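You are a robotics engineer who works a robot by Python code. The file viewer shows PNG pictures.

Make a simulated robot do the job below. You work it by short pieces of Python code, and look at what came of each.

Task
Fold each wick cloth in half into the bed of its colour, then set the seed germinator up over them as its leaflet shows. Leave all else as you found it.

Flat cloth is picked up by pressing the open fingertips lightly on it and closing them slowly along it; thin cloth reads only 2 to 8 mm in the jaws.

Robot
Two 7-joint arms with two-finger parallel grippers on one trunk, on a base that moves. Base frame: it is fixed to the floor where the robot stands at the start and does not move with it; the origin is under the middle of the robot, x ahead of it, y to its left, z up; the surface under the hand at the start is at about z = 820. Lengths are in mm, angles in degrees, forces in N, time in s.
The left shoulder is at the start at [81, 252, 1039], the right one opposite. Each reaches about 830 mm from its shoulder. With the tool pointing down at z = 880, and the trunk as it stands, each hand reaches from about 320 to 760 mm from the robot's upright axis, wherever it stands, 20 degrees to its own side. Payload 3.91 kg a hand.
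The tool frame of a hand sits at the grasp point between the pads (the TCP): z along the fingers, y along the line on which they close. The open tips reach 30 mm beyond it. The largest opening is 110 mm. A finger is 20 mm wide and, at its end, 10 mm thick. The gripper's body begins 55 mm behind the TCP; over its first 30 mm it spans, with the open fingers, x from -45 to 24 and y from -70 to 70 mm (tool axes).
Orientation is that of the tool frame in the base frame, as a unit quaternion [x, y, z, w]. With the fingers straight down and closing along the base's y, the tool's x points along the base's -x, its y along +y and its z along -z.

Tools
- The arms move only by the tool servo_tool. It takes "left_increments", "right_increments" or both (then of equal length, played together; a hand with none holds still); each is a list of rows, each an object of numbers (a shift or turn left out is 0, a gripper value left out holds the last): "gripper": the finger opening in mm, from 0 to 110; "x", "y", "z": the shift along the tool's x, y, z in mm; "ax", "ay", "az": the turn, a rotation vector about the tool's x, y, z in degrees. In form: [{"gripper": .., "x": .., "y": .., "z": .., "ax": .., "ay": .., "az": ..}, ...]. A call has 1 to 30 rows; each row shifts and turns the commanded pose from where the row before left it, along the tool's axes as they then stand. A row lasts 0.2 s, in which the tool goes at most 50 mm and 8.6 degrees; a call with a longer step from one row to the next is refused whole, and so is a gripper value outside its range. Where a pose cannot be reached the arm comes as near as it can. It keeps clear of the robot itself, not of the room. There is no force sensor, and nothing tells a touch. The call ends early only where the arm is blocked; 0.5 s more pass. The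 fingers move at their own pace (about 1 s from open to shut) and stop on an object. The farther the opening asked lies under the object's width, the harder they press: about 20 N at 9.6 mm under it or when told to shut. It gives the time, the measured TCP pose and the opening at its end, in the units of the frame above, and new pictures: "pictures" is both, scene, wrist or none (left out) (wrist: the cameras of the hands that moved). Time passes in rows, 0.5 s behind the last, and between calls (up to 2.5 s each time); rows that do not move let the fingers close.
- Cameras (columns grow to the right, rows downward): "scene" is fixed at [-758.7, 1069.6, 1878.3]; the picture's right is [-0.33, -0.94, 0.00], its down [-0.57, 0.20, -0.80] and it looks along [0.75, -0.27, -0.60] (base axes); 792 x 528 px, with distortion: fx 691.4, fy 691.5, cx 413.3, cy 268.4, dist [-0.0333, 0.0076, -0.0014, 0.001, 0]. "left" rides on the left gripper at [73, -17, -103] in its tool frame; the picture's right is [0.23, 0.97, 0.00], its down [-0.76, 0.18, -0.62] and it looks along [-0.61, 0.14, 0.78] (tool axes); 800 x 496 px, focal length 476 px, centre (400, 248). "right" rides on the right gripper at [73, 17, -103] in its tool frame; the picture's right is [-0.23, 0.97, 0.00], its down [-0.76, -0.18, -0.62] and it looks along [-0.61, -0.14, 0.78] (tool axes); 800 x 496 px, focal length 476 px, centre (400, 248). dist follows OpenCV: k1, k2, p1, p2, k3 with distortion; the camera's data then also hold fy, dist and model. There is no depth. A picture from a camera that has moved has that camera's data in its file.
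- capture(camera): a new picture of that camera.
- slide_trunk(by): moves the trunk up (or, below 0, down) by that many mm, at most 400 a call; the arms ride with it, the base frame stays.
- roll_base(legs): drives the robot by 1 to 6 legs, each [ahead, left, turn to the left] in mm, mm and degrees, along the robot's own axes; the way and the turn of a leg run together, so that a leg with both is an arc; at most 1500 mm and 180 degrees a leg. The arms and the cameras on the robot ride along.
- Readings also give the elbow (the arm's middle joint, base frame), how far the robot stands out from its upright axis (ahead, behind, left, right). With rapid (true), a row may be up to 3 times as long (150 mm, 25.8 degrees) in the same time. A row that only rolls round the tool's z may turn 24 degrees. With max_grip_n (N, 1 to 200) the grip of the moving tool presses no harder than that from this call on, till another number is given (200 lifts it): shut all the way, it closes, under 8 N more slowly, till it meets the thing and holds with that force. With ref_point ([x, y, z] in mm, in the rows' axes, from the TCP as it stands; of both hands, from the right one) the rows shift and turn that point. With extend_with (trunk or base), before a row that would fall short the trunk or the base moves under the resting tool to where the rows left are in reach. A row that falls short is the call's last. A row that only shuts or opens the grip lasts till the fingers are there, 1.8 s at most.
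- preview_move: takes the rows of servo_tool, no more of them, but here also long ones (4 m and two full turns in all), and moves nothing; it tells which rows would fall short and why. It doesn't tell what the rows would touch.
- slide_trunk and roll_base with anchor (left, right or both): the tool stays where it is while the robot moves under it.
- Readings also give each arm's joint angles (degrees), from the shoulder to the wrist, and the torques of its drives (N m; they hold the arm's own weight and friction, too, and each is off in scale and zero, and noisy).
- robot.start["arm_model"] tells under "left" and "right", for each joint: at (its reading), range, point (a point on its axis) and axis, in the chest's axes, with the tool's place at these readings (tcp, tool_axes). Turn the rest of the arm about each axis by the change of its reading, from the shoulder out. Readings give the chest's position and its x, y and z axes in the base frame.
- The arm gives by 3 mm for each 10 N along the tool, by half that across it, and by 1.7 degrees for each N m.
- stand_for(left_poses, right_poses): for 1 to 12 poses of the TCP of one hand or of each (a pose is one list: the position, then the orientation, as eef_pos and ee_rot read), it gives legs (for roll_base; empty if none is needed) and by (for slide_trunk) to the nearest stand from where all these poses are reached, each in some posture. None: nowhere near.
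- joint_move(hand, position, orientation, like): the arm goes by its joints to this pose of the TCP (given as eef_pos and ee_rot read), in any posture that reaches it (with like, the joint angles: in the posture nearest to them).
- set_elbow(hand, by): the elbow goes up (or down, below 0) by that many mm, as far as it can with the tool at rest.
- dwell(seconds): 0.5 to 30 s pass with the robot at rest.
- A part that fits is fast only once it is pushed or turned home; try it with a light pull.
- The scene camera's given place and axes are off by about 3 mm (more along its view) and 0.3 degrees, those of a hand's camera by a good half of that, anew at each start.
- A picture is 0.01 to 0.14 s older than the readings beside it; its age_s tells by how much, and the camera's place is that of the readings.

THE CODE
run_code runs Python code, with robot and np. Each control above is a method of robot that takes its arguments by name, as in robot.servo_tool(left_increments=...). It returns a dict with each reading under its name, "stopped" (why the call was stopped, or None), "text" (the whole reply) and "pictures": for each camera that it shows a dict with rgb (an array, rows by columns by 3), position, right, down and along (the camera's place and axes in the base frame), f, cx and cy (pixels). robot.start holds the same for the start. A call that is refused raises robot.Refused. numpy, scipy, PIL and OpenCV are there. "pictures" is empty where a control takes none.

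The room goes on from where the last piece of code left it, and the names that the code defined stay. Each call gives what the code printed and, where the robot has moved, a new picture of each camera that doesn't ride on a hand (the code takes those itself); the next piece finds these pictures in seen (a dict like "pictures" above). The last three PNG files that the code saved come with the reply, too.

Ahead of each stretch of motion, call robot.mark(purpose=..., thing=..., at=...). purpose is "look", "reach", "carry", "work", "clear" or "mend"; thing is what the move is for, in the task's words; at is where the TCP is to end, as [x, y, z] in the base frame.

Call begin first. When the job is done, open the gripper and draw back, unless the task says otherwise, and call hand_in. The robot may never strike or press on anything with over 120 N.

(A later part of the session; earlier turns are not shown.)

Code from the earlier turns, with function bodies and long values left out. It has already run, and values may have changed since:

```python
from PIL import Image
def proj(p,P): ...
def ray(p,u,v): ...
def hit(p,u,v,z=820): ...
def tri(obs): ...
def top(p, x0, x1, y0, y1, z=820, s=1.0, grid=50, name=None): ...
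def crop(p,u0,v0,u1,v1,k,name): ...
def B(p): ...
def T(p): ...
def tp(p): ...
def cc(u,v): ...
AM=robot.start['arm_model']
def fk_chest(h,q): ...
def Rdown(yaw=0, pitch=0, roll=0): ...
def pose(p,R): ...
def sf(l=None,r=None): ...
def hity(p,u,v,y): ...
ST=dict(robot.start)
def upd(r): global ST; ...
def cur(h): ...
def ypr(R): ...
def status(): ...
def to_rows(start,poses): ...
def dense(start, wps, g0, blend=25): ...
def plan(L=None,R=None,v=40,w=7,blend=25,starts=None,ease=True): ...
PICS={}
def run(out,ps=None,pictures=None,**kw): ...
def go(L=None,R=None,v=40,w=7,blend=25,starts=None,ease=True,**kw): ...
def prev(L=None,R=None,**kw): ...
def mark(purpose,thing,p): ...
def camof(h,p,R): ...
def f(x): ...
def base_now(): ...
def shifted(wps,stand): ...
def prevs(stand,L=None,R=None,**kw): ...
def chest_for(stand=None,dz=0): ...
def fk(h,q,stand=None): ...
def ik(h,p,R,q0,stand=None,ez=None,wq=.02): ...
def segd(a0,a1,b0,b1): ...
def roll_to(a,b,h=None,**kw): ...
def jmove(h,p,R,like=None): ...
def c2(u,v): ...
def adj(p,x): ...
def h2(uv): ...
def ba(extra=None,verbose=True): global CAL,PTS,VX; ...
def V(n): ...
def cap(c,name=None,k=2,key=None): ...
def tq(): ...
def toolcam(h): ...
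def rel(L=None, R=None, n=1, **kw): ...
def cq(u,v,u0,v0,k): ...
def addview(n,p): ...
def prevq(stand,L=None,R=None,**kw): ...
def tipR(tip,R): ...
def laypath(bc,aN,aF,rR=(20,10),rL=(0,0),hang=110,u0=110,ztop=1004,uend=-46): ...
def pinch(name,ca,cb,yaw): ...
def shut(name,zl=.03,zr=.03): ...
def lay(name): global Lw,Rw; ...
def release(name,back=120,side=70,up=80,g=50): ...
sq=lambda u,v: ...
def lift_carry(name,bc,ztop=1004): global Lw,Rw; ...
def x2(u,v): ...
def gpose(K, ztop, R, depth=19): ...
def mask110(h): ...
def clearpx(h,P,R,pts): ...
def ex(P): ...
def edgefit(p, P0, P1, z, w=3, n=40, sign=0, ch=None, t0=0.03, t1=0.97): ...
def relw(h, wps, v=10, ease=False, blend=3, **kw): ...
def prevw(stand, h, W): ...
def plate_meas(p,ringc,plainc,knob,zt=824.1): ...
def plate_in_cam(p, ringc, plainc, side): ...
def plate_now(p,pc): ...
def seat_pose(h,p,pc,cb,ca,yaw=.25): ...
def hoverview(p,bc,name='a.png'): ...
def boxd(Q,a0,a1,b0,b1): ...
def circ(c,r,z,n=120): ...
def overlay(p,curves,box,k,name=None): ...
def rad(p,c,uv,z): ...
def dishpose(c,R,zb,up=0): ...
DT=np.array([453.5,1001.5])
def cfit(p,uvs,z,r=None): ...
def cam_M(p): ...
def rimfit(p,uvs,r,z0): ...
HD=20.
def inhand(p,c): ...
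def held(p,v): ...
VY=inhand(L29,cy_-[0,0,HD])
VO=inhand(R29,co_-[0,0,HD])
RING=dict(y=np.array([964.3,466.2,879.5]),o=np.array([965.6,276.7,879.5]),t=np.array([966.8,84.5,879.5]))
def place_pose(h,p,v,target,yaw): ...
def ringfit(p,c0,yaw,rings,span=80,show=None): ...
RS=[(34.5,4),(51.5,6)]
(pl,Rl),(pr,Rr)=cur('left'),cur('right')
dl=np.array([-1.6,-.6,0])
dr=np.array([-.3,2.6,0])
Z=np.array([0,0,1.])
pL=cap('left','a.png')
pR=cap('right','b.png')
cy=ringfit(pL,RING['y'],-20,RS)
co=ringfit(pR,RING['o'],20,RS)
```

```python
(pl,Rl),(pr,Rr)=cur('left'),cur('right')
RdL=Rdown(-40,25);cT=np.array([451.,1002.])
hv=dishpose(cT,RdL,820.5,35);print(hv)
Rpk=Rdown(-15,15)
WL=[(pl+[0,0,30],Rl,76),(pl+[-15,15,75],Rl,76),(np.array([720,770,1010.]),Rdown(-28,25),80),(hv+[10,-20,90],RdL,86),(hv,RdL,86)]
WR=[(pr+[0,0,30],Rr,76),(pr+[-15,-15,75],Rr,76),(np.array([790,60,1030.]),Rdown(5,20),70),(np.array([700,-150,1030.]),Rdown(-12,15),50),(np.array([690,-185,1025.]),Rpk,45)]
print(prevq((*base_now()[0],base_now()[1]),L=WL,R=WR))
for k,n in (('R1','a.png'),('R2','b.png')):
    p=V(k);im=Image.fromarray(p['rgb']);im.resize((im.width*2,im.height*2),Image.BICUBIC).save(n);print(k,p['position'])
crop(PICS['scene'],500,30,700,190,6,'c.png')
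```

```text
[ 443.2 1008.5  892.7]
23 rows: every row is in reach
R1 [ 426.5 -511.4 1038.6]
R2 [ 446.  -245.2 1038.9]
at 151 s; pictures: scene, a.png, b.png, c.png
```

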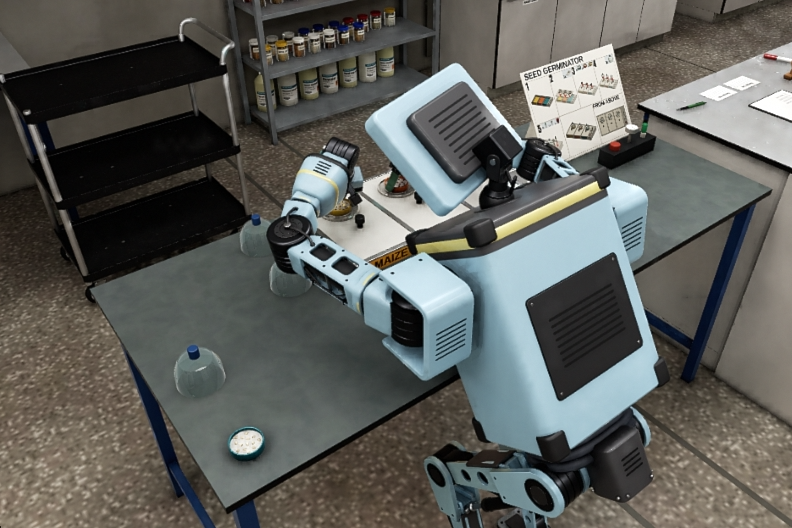

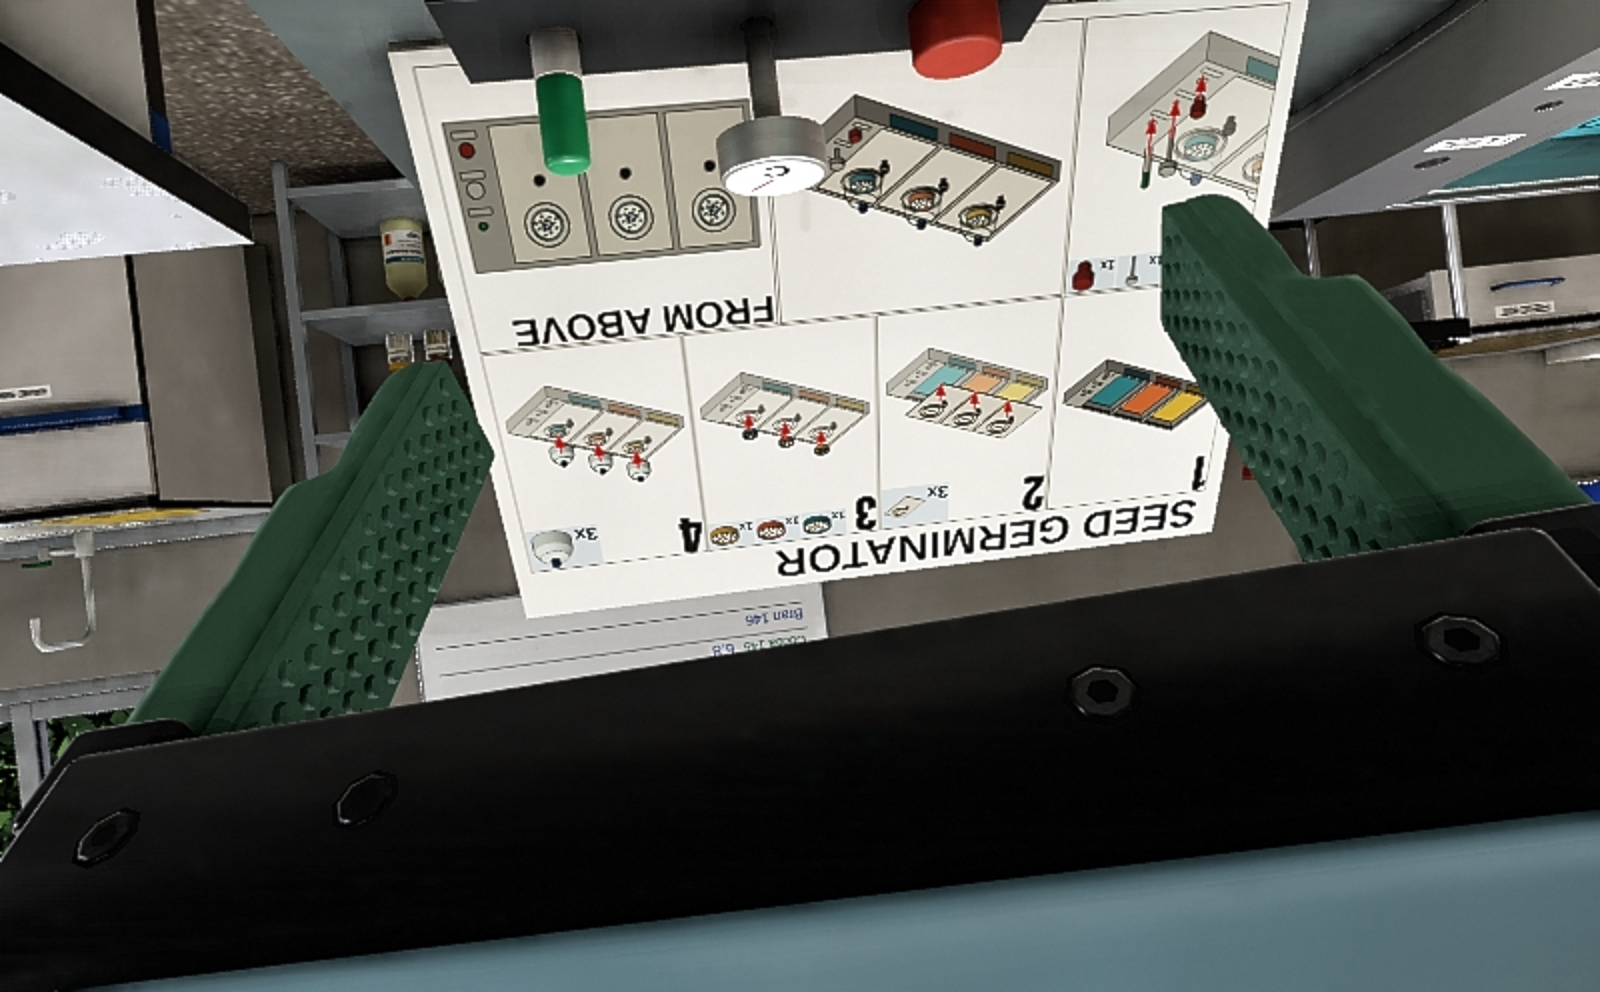

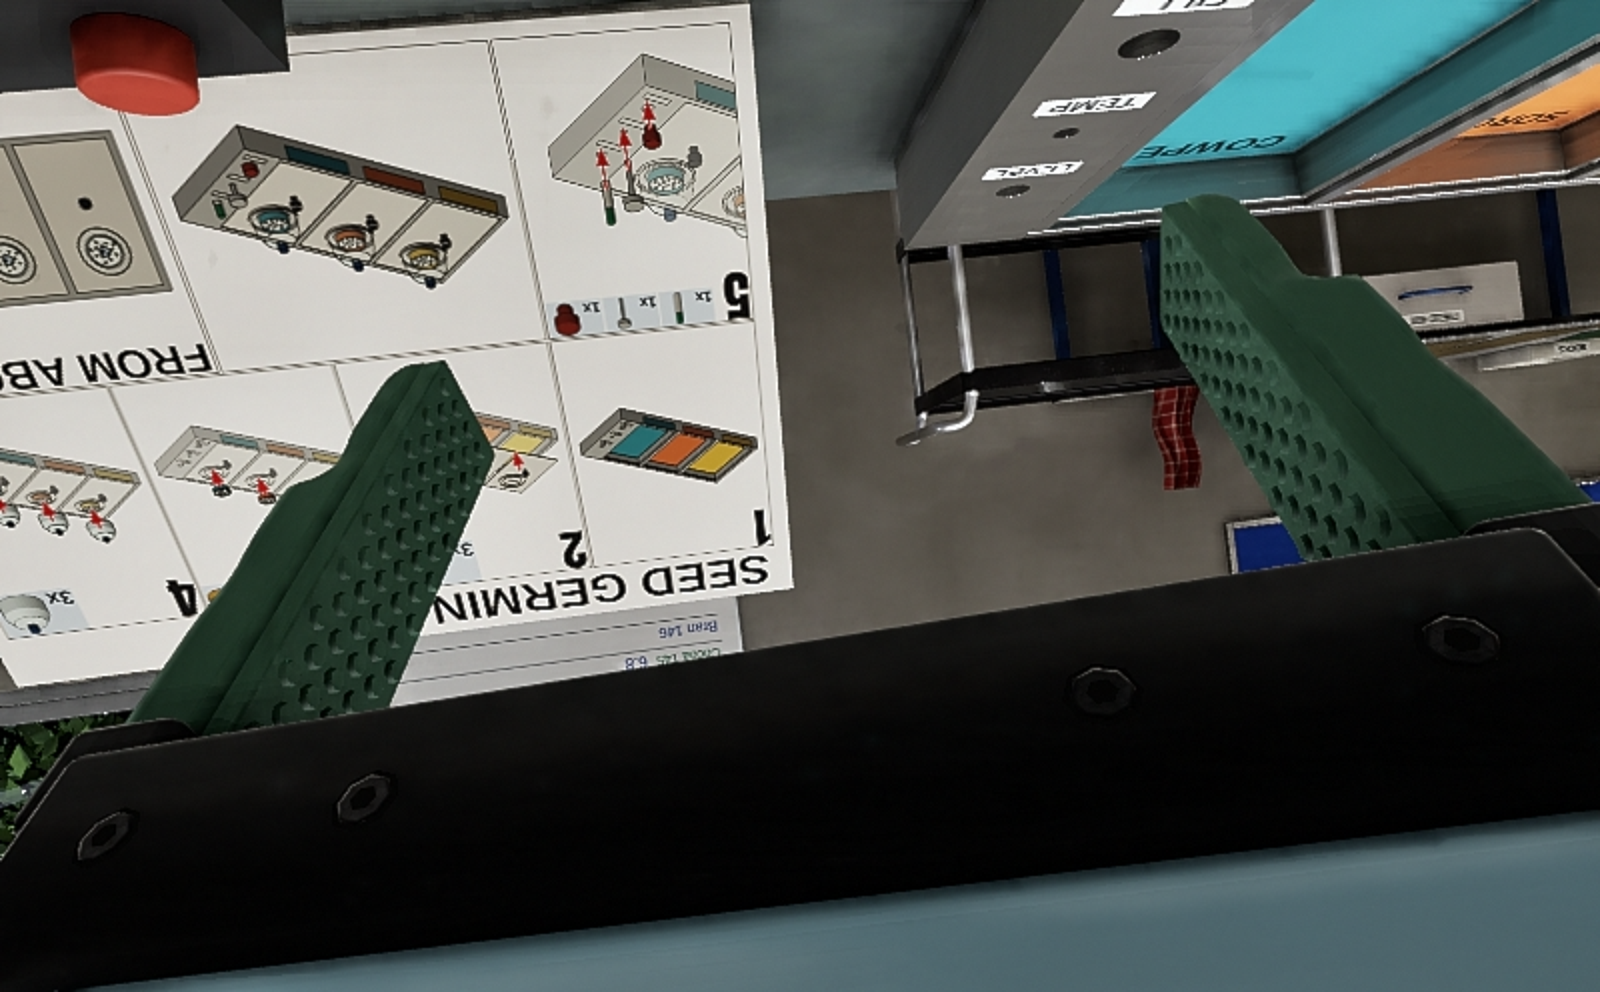

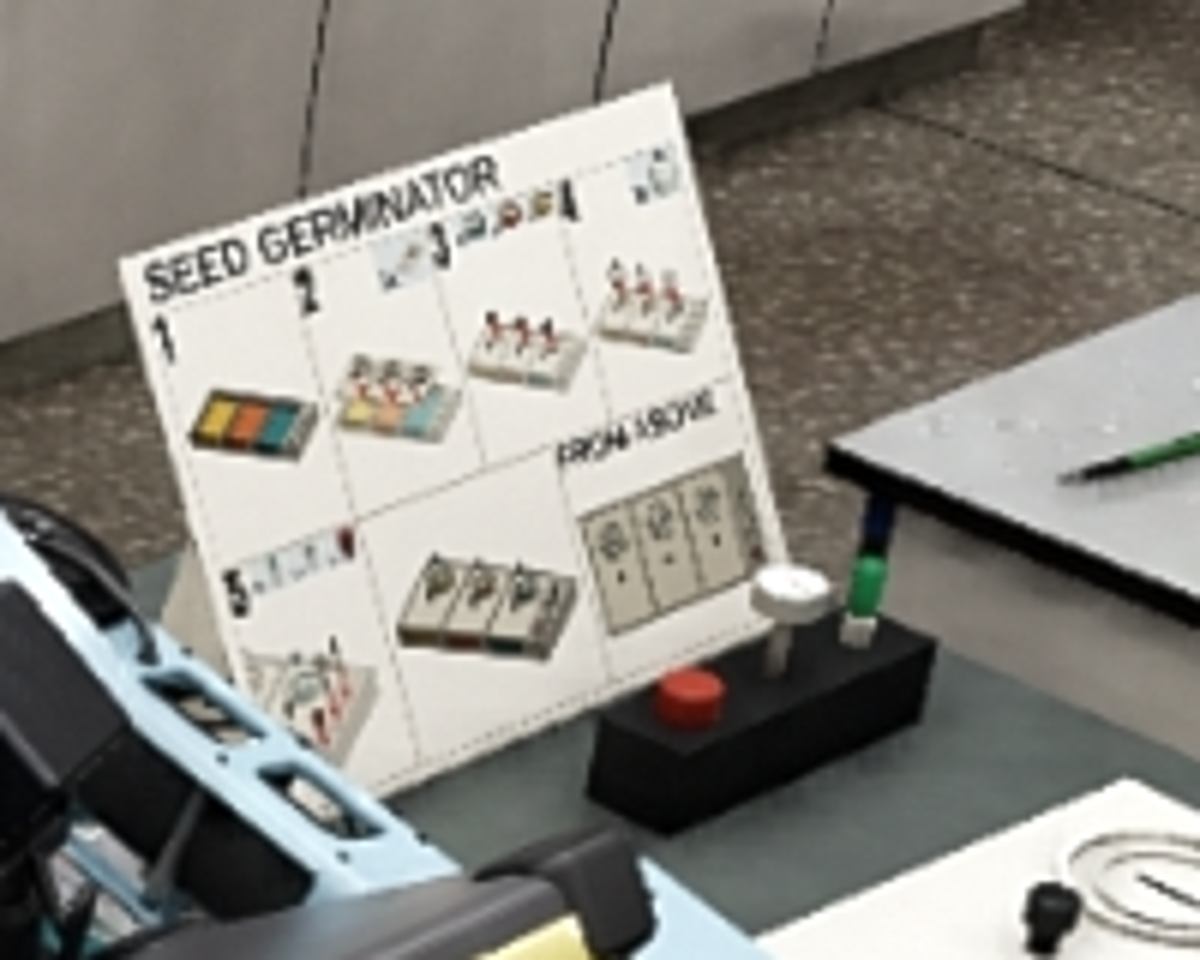

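```python
sc=PICS['scene'];r1=V('R1');r2=V('R2')
def sc6(u,v): return ((u+.5)/6-.5+500,(v+.5)/6-.5+30)
print('stop',tri([(r1,*h2((956,52))),(r2,*h2((139,93))),(sc,*sc6(692,688))]))
print('dial',tri([(r1,*h2((774,176))),(sc,*sc6(792,580))]))
print('tube',tri([(r1,*h2((570,163))),(sc,*sc6(871,560))]))
mark('clear','yellow and orange seed dishes',pl+[0,0,30])
run(dict(left_increments=[dict(gripper=76)],right_increments=[dict(gripper=76)]))
status()
pL=cap('left','a.png'); pR=cap('right','b.png')
```

```text
stop (array([ 755.9, -406.7,  891.7]), [5.049301797995045, 3.400119274825877, 7.914992608034331])
dial (array([ 756.9, -477.6,  931.8]), [7.264392406543785, 7.264392406543989])
tube (array([ 758.1, -546.8,  921.9]), [8.08823971616793, 8.088239716168017])
left [955.3 472.5 916.2] ypr [-19.9  25.1  -0.1] open 75.5 q [122.6  17.  -79.5  75.6  71.1 -79.8  38.2] elb [ 690.6  741.4 1037.7]
right [956.2 273.9 916.6] ypr [20.2 24.9 -0.3] open 76.5 q [115.2  28.5 -68.   82.9  67.1 -85.3  30.1] elb [ 676.1   31.8 1006. ]
base [289.2 416.1] rel head 0.3 chest [ 352.9  417.8 1049.5] trunk [-300.0, 214.0] t 151.8 stopped None
at 152 s; pictures: scene, a.png, b.png
```

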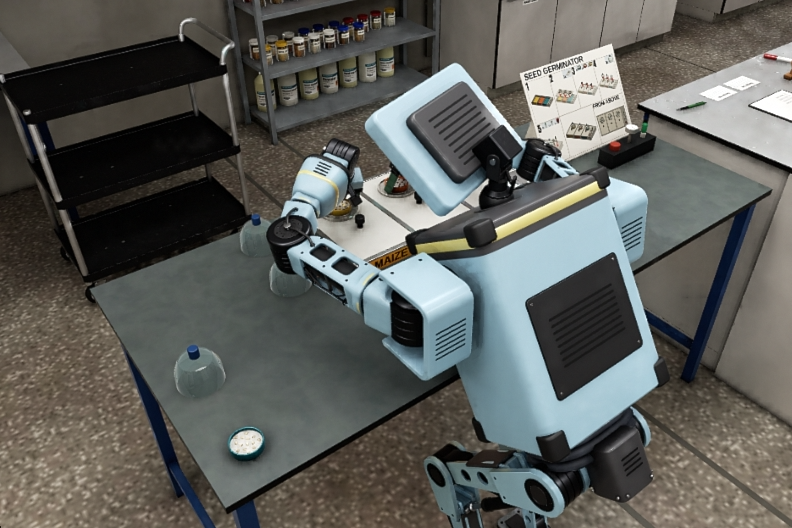

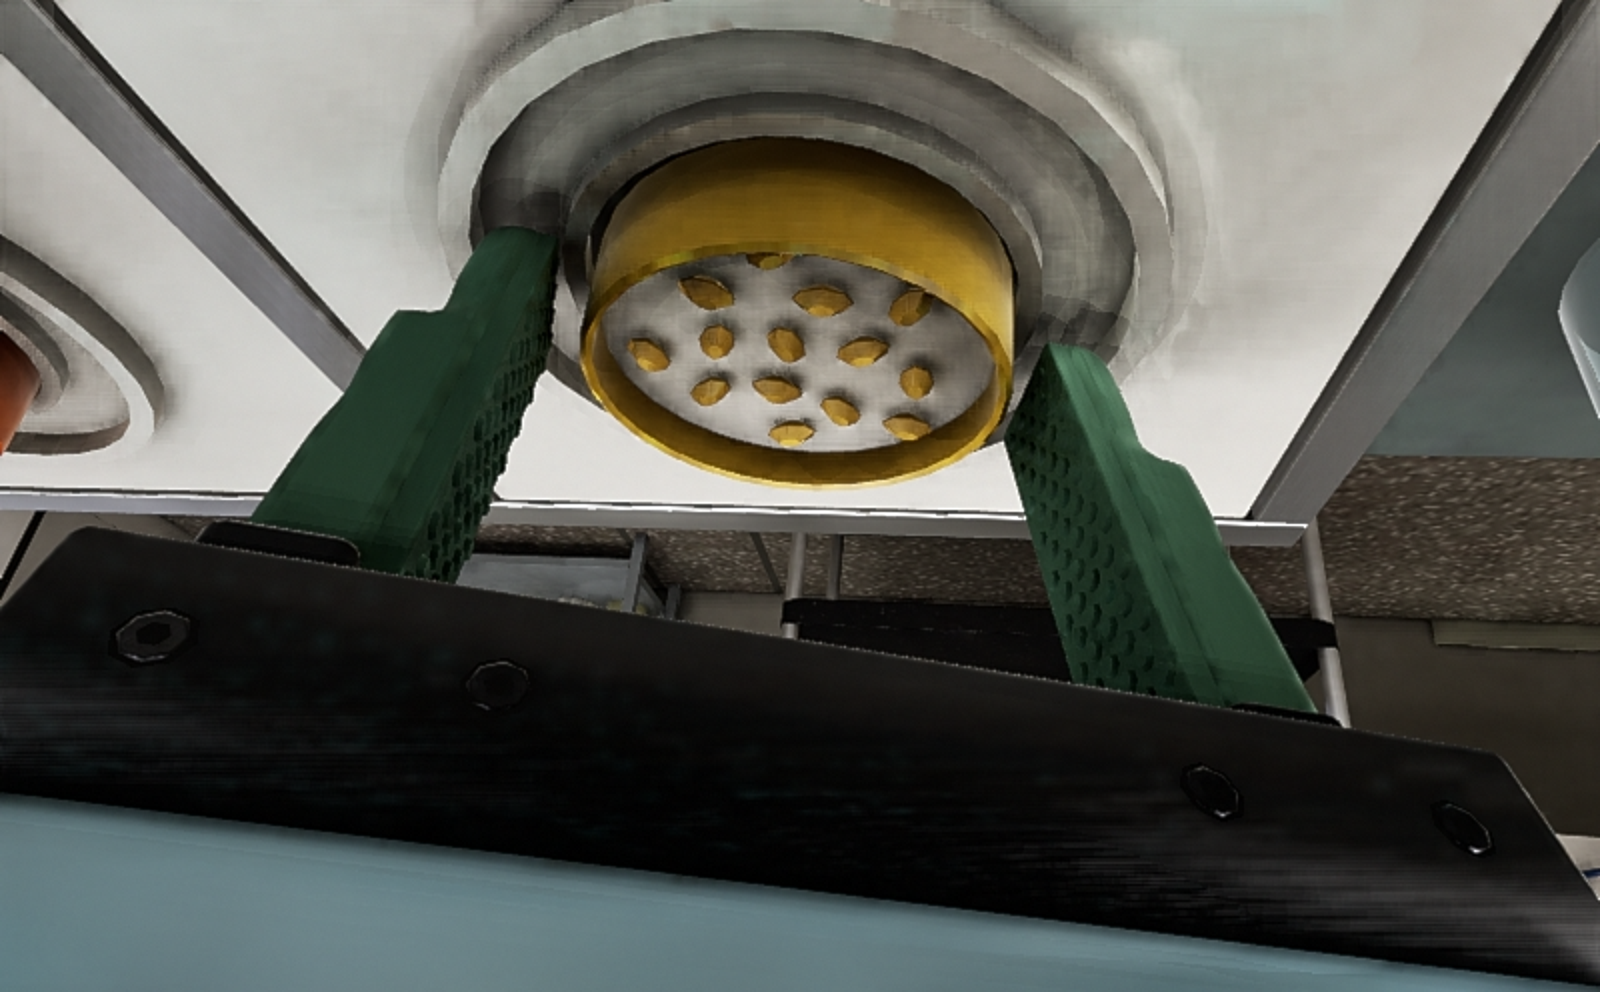

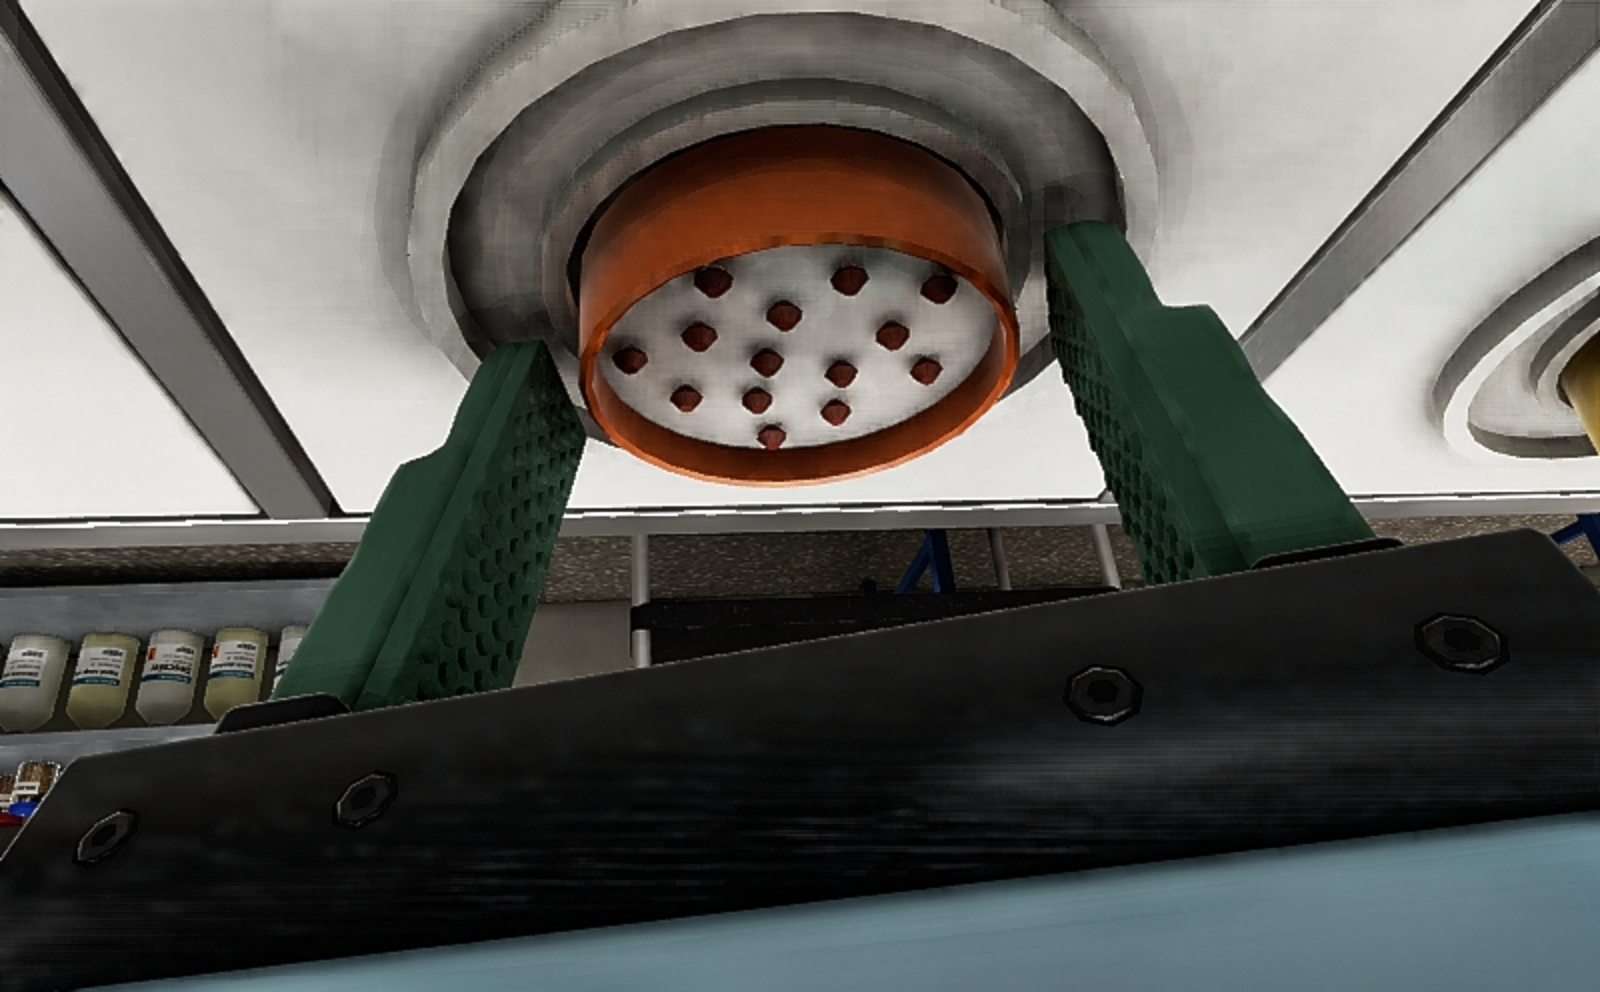

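```python
(pl,Rl),(pr,Rr)=cur('left'),cur('right')
WL=[(pl+[0,0,30],Rl,76),(pl+[-15,15,75],Rl,76),(np.array([720,770,1010.]),Rdown(-28,25),80),(hv+[10,-20,90],RdL,86),(hv,RdL,86)]
WR=[(pr+[0,0,30],Rr,76),(pr+[-15,-15,75],Rr,76),(np.array([790,60,1030.]),Rdown(5,20),70),(np.array([710,-160,1030.]),Rdown(-12,15),50),(np.array([700,-195,1020.]),Rpk,45)]
mark('reach','teal seed dish',hv)
go(L=WL,R=WR)
status()
pL=cap('left','a.png'); pR=cap('right','b.png')
```

```text
left [ 442.6 1006.2  895.6] ypr [-39.7  24.9   0.3] open 86.1 q [139.5 141.6 -86.  116.3 107.6 -96.8 -61.8] elb [133.4 894.4 973.7]
right [ 699.5 -194.9 1018. ] ypr [-15.   14.7   0.4] open 45.5 q [ 113.9   93.   -52.    94.9   88.9 -103.9   16.6] elb [ 380.1 -167.6 1055.6]
base [289.2 416.1] rel head 0.3 chest [ 352.8  417.7 1049.9] trunk [-300.0, 214.0] t 156.9 stopped None
at 157 s; pictures: scene, a.png, b.png
```

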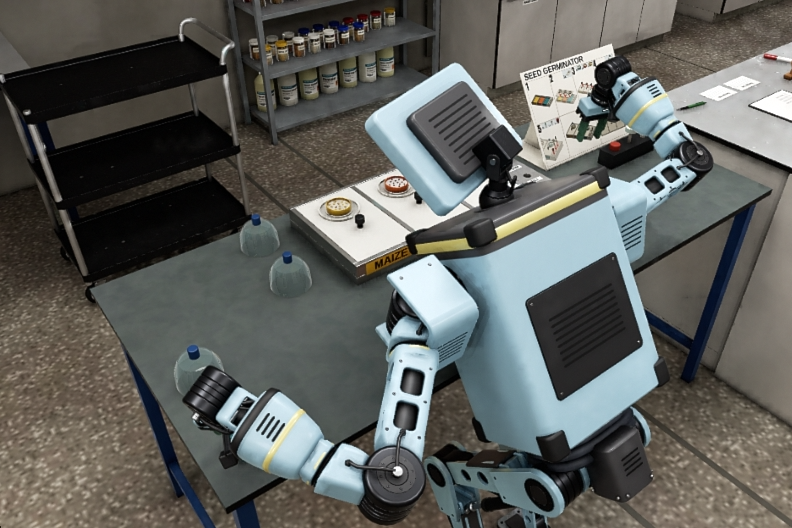

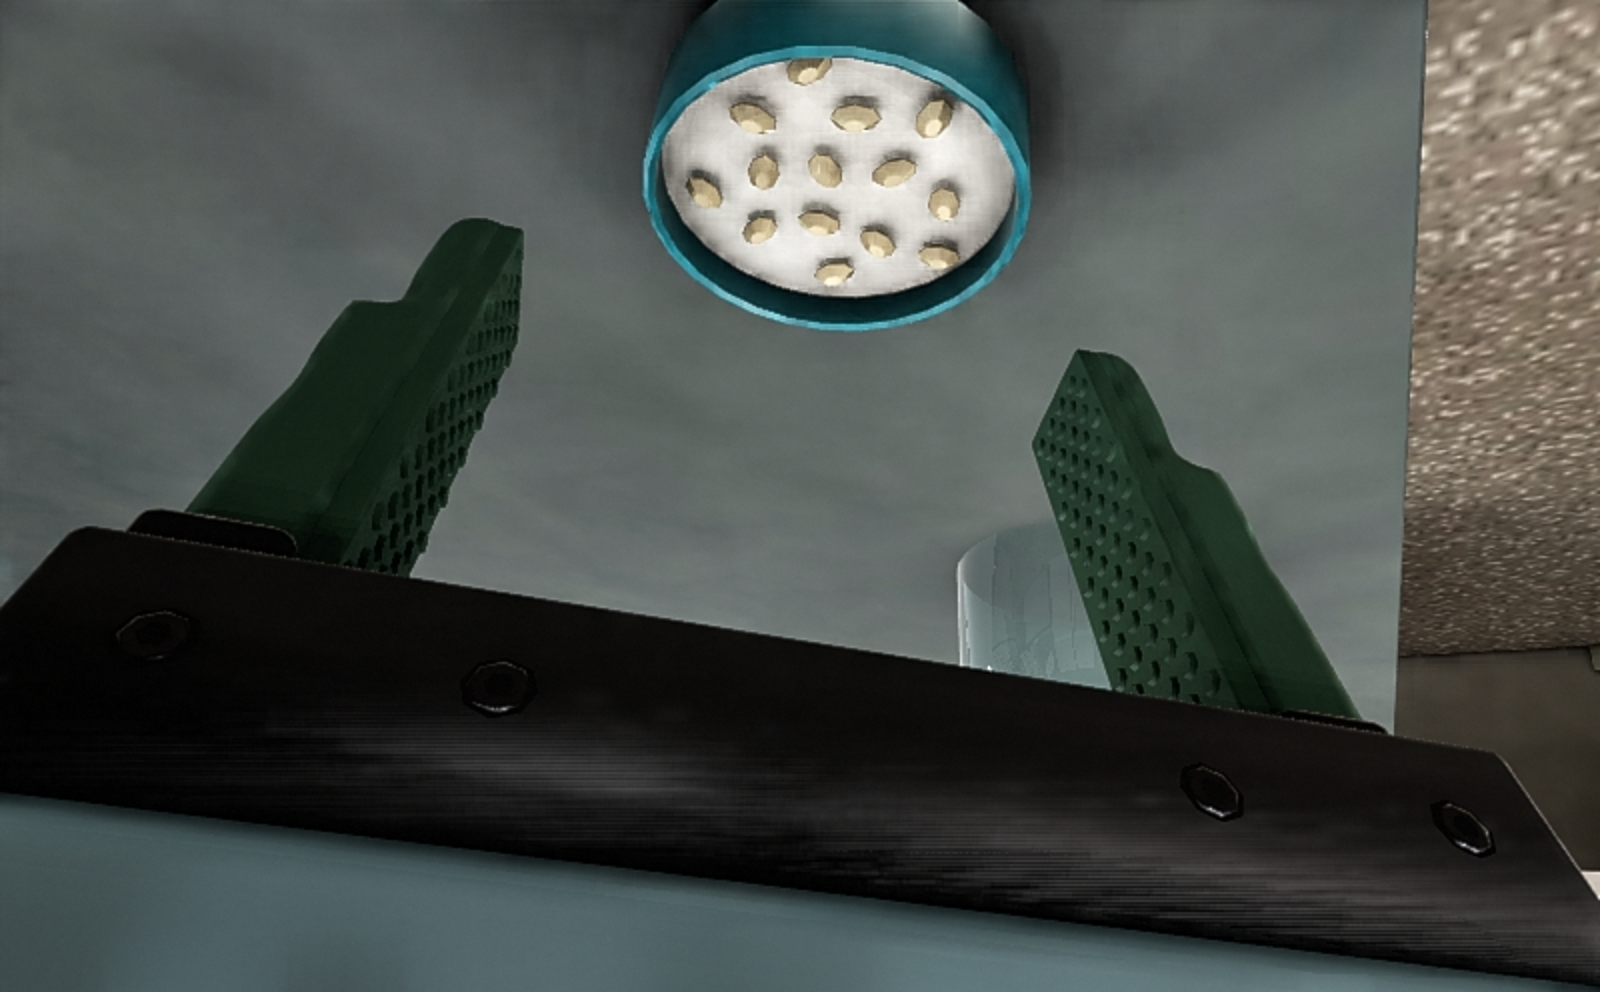

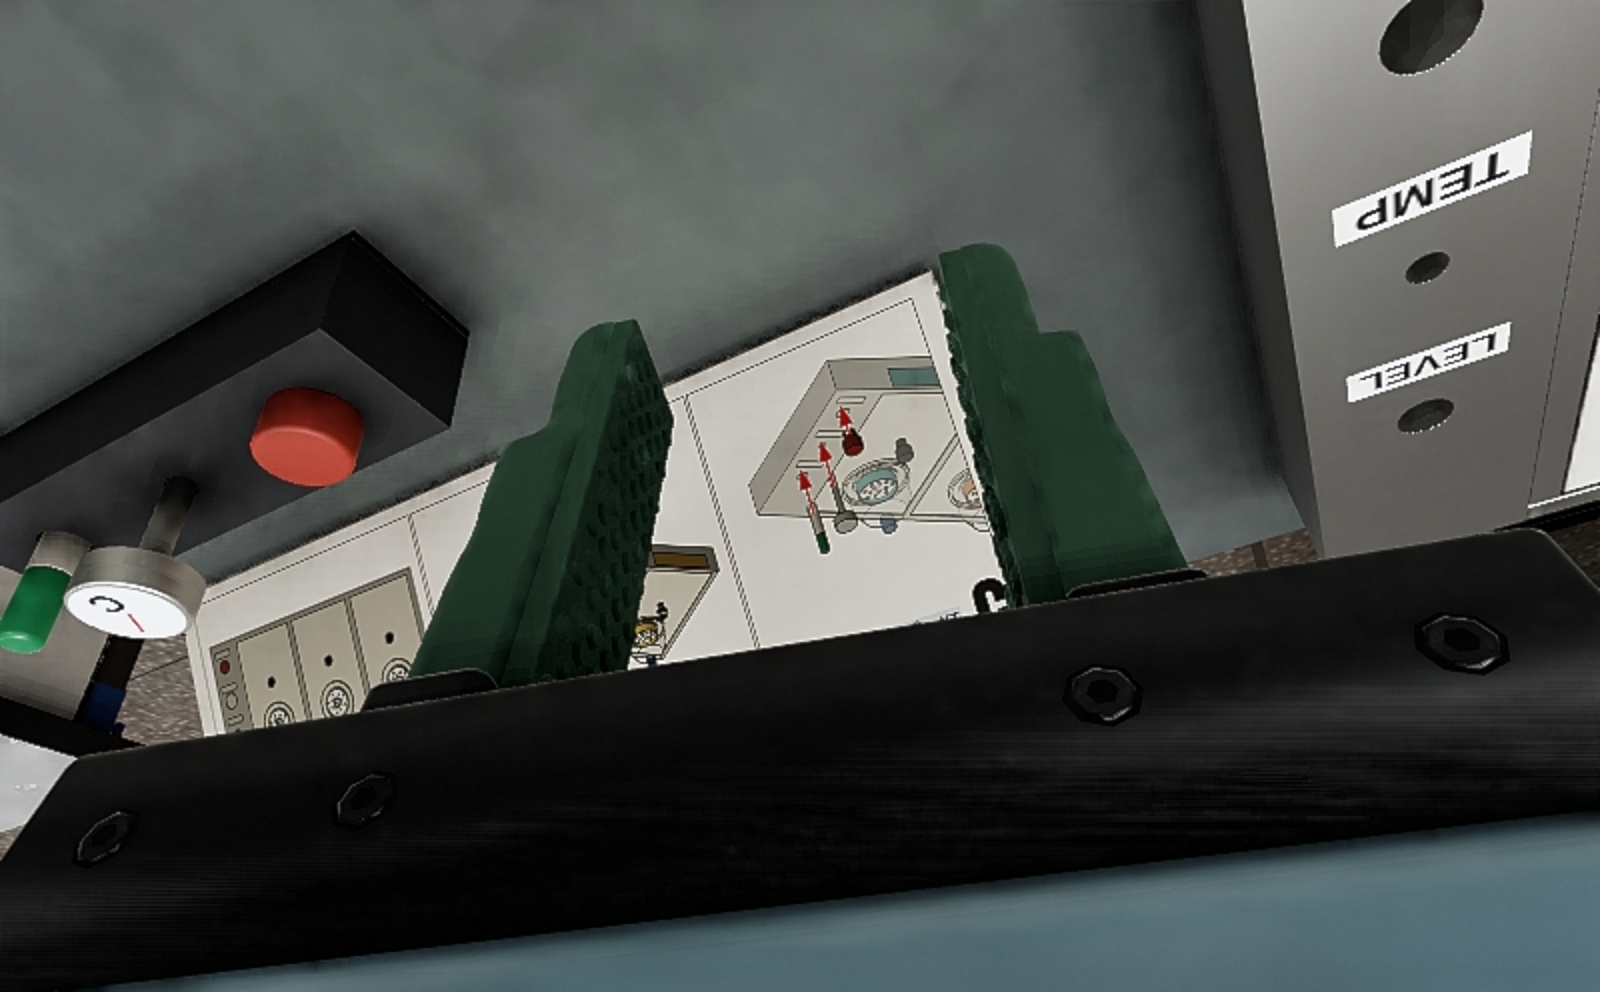

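```python
RP1=pR
uv=[(643,185),(700,80),(820,45),(950,77),(1031,190),(1001,263),(850,331),(720,297),(659,238)]
print(rimfit(pL,uv,33,841));print(cfit(pL,uv,841))
c,_=rimfit(pL,uv,33,841)
overlay(pL,[(circ(c,33,c[2]),(255,0,0))],(300,0,540,180),5,'a.png')
print(VY,VO,DT)
print(AM['left']['range'])
```

```text
(array([ 450.7, 1001.5,  840.3]), np.float64(0.7494973538642711))
(array([ 450.1, 1001.9,   32.8]), np.float64(0.7411470768411874))
[  1.2 -35.9 156.3] [ -1.6 -35.7 153.9] [ 453.5 1001.5]
[[-66.0, 170.0], [-23.0, 147.0], [-147.0, 147.0], [2.0, 144.0], [-164.0, 164.0], [-115.0, 115.0], [-172.0, 172.0]]
at 157 s; pictures: a.png
```

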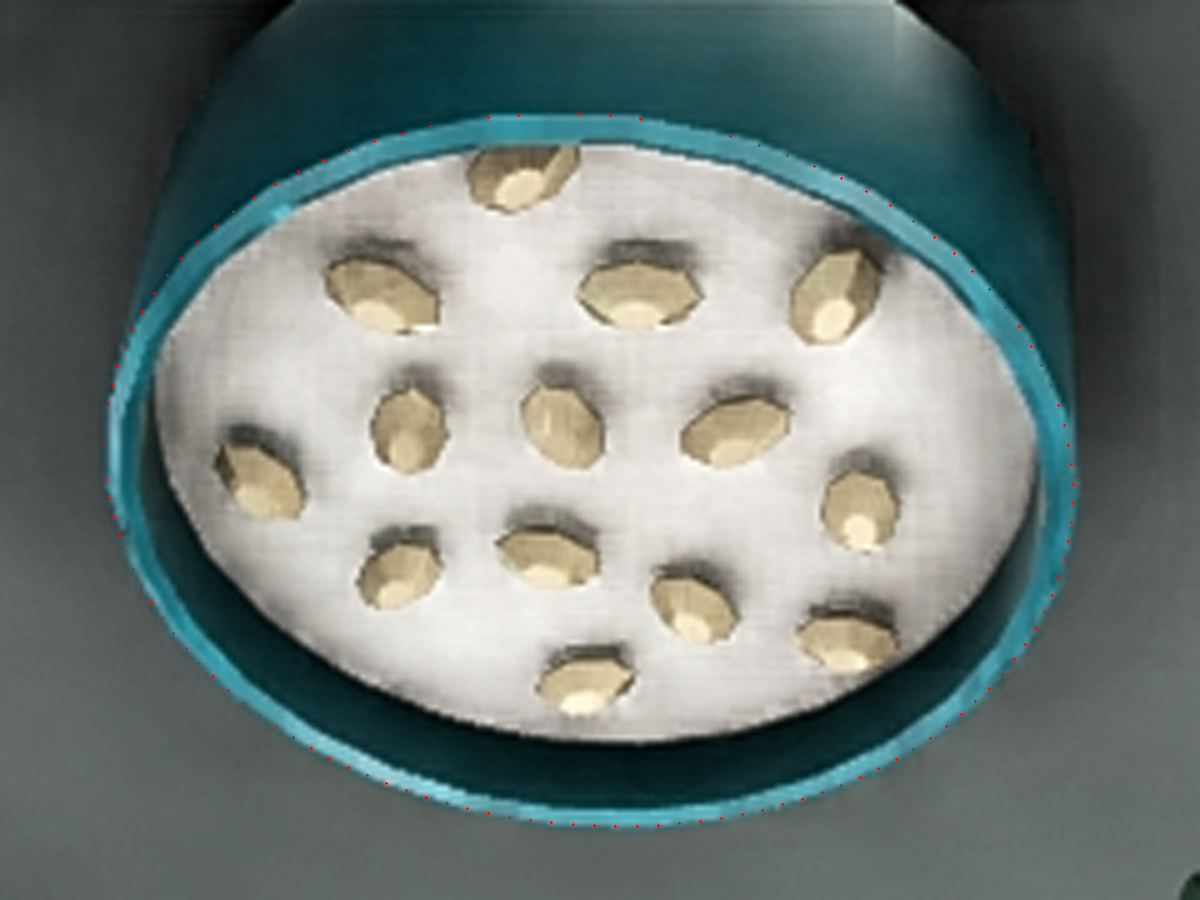

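```python
g=dishpose(c,RdL,821.0);print(g)
mark('reach','teal seed dish',g)
go(L=[(g+[0,0,14],RdL,82),(g,RdL,80)],v=14,blend=3)
status()
run(dict(left_increments=[dict(gripper=50)]))
status()
pL=cap('left','a.png')
```

```text
[ 442.9 1008.1  858.2]
left [ 442.8 1009.2  857.6] ypr [-40.3  24.9  -0.2] open 80.1 q [140.2 142.6 -92.5 115.6 104.4 -92.6 -65. ] elb [131.  893.6 968.4]
right [ 699.6 -194.5 1018.1] ypr [-15.   14.7   0.4] open 45.5 q [ 113.9   93.   -52.    95.    88.9 -104.    16.7] elb [ 380.1 -167.6 1055.6]
base [289.2 416.1] rel head 0.3 chest [ 352.8  417.8 1049.9] trunk [-300.0, 214.0] t 158.1 stopped None
left [ 442.8 1009.2  857.6] ypr [-40.1  24.9  -0.1] open 64.6 q [140.2 142.6 -92.5 115.6 104.4 -92.6 -65. ] elb [130.2 892.5 965.3]
right [ 699.6 -194.5 1018.1] ypr [-15.   14.7   0.4] open 45.5 q [ 113.9   93.   -52.    95.    88.9 -104.    16.7] elb [ 380.1 -167.6 1055.6]
base [289.2 416.1] rel head 0.3 chest [ 352.8  417.8 1049.9] trunk [-300.0, 214.0] t 158.6 stopped None
at 159 s; pictures: scene, a.png
```

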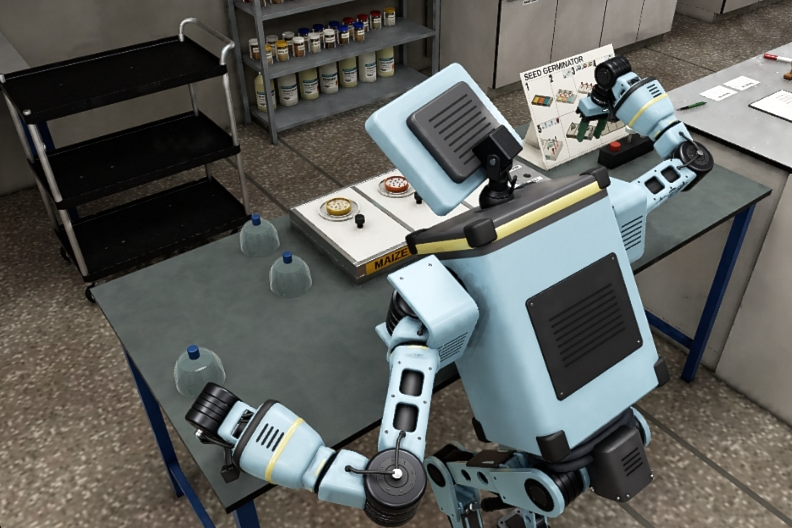

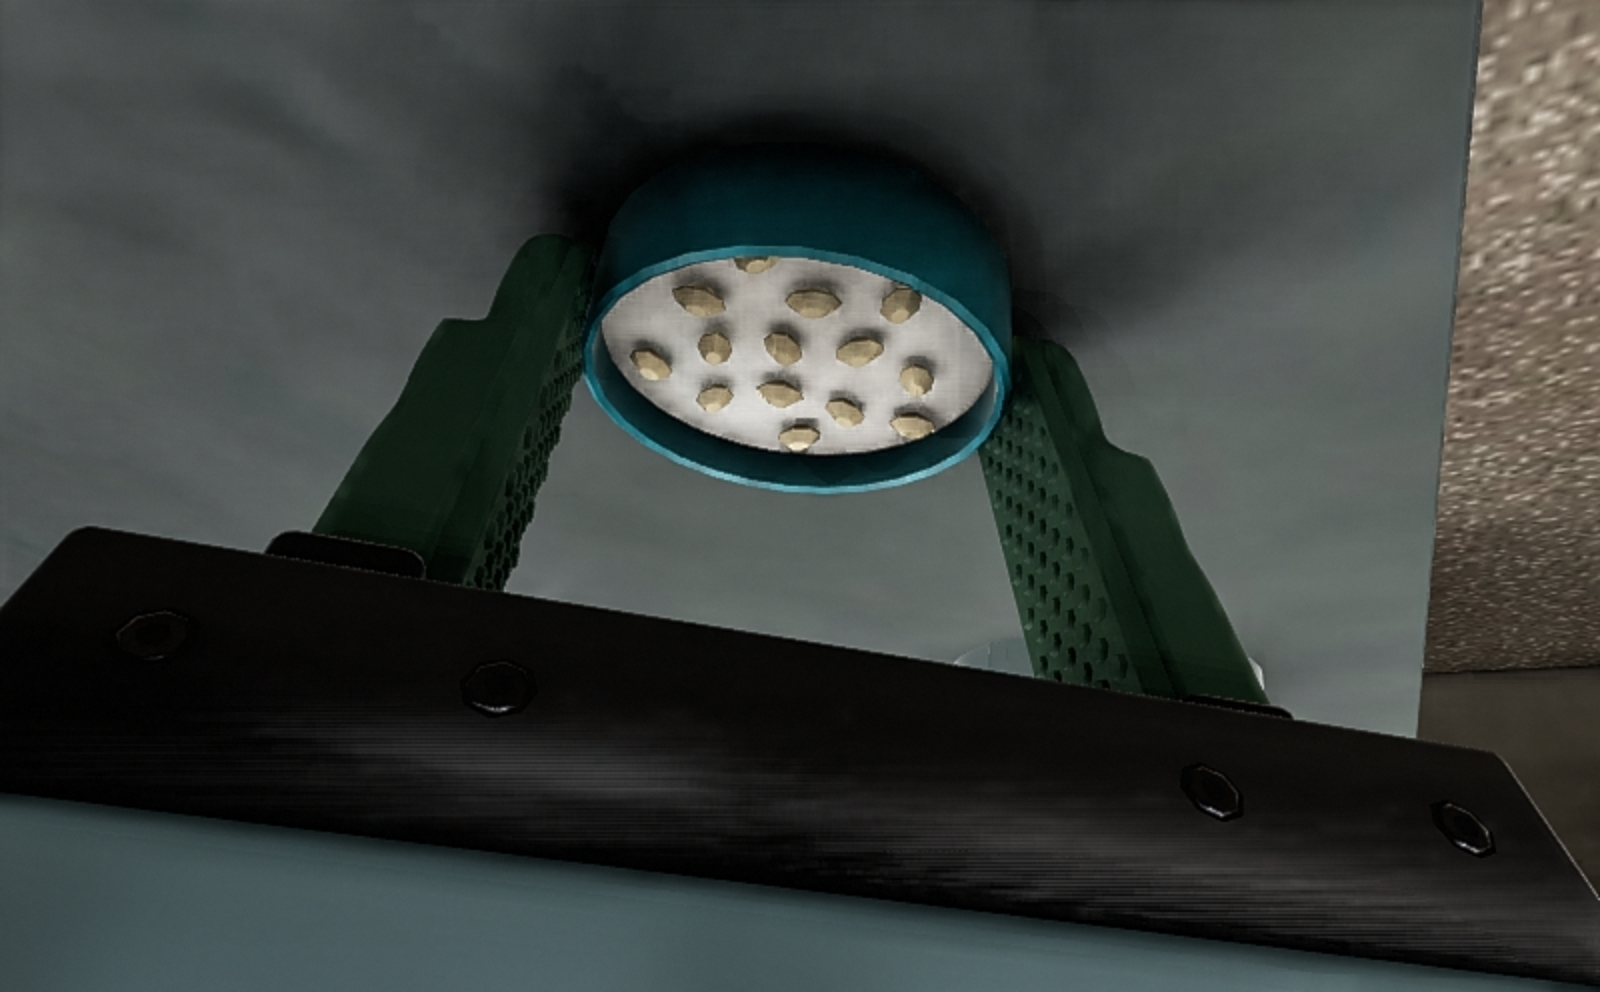

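```python
uv=[(584,352),(620,281),(690,254),(775,245),(900,272),(980,324),(1009,385),(976,452),(830,494),(700,472),(615,420)]
c2,e=rimfit(pL,uv,33,841);print(c2,e)
overlay(pL,[(circ(c2,33,c2[2]),(255,0,0))],(280,60,520,260),5,'a.png')
VT=inhand(pL,c2-[0,0,HD]);print(VT)
SB=(287,160,0)
Pt,Rt=place_pose('left',pL,VT,np.array(RING['t']),-28);print(Pt,ypr(Rt))
pl,Rl=cur('left')
db=base_now()[0]-np.array(SB[:2])
pre=Pt+[db[0],db[1],55]
WL=[(pl+[0,0,40],Rl),(np.array([490,950,980.]),Rl),(np.array([730,660,990.]),Rdown(-30,25)),(pre,Rt)]
print(prevq((*base_now()[0],base_now()[1]),L=WL))
W=[(w[0]-[db[0],db[1],0],w[1]) for w in WL]+[(Pt,Rt)]
DM={1:(1024.1,678.3),2:(831.3,694.1),3:(664.7,1000.3)}
for pit in (30,35):
    W2=list(W)
    for d,k,y1,y2 in ((2,'t',25,-28),(1,'o',20,-12),(3,'y',55,3)):
        R1_=Rdown(y1,pit);R2_=Rdown(y2,pit)
        W2+=[(gpose(DM[d],912,R1_)+[0,0,100],R1_),(gpose(DM[d],912,R1_),R1_),(gpose(DM[d],912,R1_)+[0,0,100],R1_),(gpose(RING[k],971,R2_)+[0,0,50],R2_),(gpose(RING[k],971,R2_),R2_)]
    print(pit,prevw(SB,'left',W2[:15])[:700]); 
    print(pit,prevw(SB,'left',W2[:4]+W2[15:])[:700])
```

```text
[ 451.  1001.2  839.9] 0.6746777201122995
[  0.9 -33.6 156.7]
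[957.2  90.6 917.2] [-28.   24.9  -0.1]
25 rows: every row is in reach
30 every row is in reach
30 every row is in reach
35 every row is in reach
35 every row is in reach
at 159 s; pictures: scene, a.png
```

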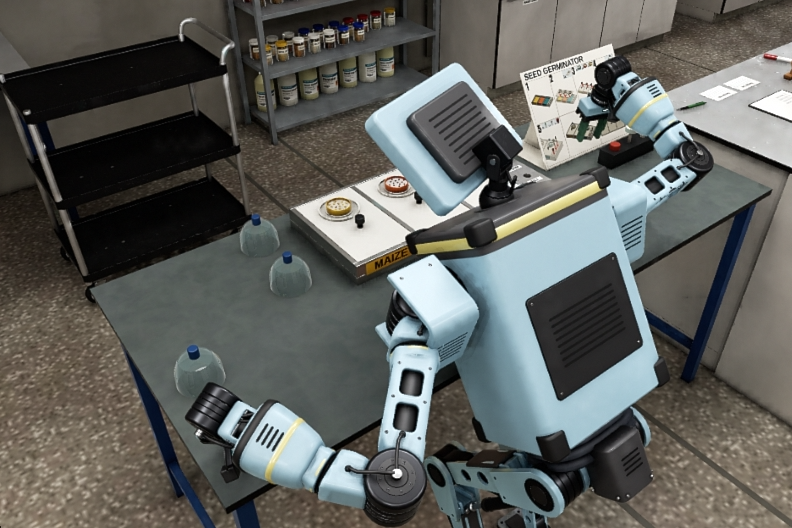

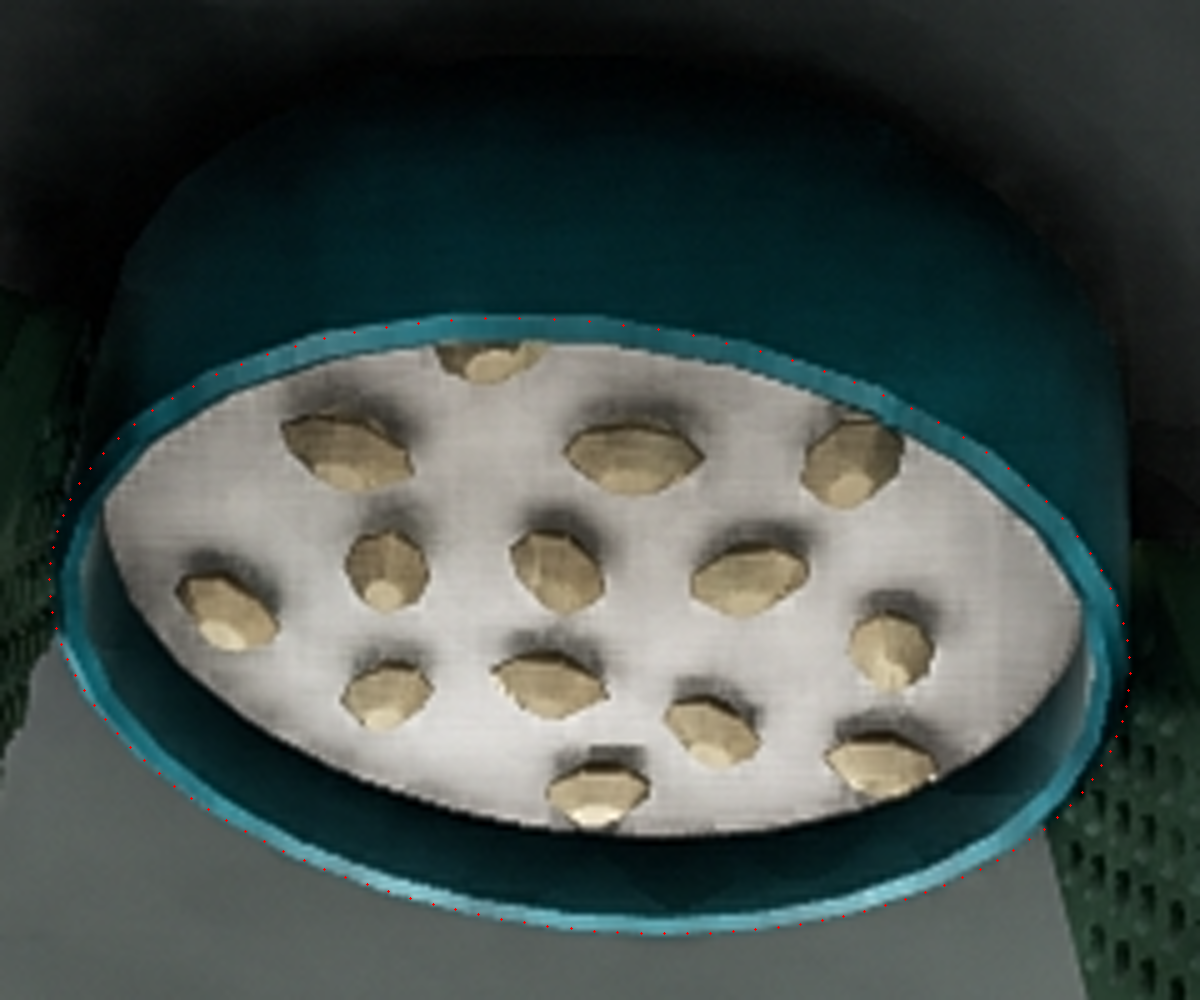

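```python
mark('carry','teal seed dish',Pt)
go(L=WL,v=36)
status()
pL=cap('left','a.png')
if not ST['stopped'] and ST['left_opening']>60:
    roll_to(SB[0],SB[1]);status()
    pL=cap('left','a.png');pR=cap('right','b.png');RP2=pR
```

```text
left [957.3 345.9 972.9] ypr [-27.9  25.1  -0.2] open 64.5 q [129.8  -4.4 -78.5  51.5  76.6 -80.2  27.8] elb [ 695.   615.7 1081.4]
right [ 698.4 -194.5 1019. ] ypr [-15.   14.8   0.3] open 45.5 q [ 115.    92.9  -52.9   94.9   88.8 -104.1   16.7] elb [ 379.1 -169.3 1055. ]
base [289.2 416.1] rel head 0.3 chest [ 352.8  418.  1049.6] trunk [-300.0, 214.0] t 164.4 stopped None
left [955.7  89.9 974.3] ypr [-28.3  25.   -0.3] open 64.5 q [129.8  -4.3 -78.5  51.6  76.7 -80.2  27.7] elb [ 690.5  359.6 1079.4]
right [ 693.8 -450.8 1019.9] ypr [-15.2  14.8   0.2] open 45.5 q [ 115.    92.9  -52.9   94.9   88.8 -104.1   16.7] elb [ 375.8 -424.1 1052.3]
base [287.6 163.4] rel head 0.1 chest [ 349.7  163.2 1049.8] trunk [-300.0, 214.0] t 167.4 stopped None
at 167 s; pictures: scene, a.png, b.png
```

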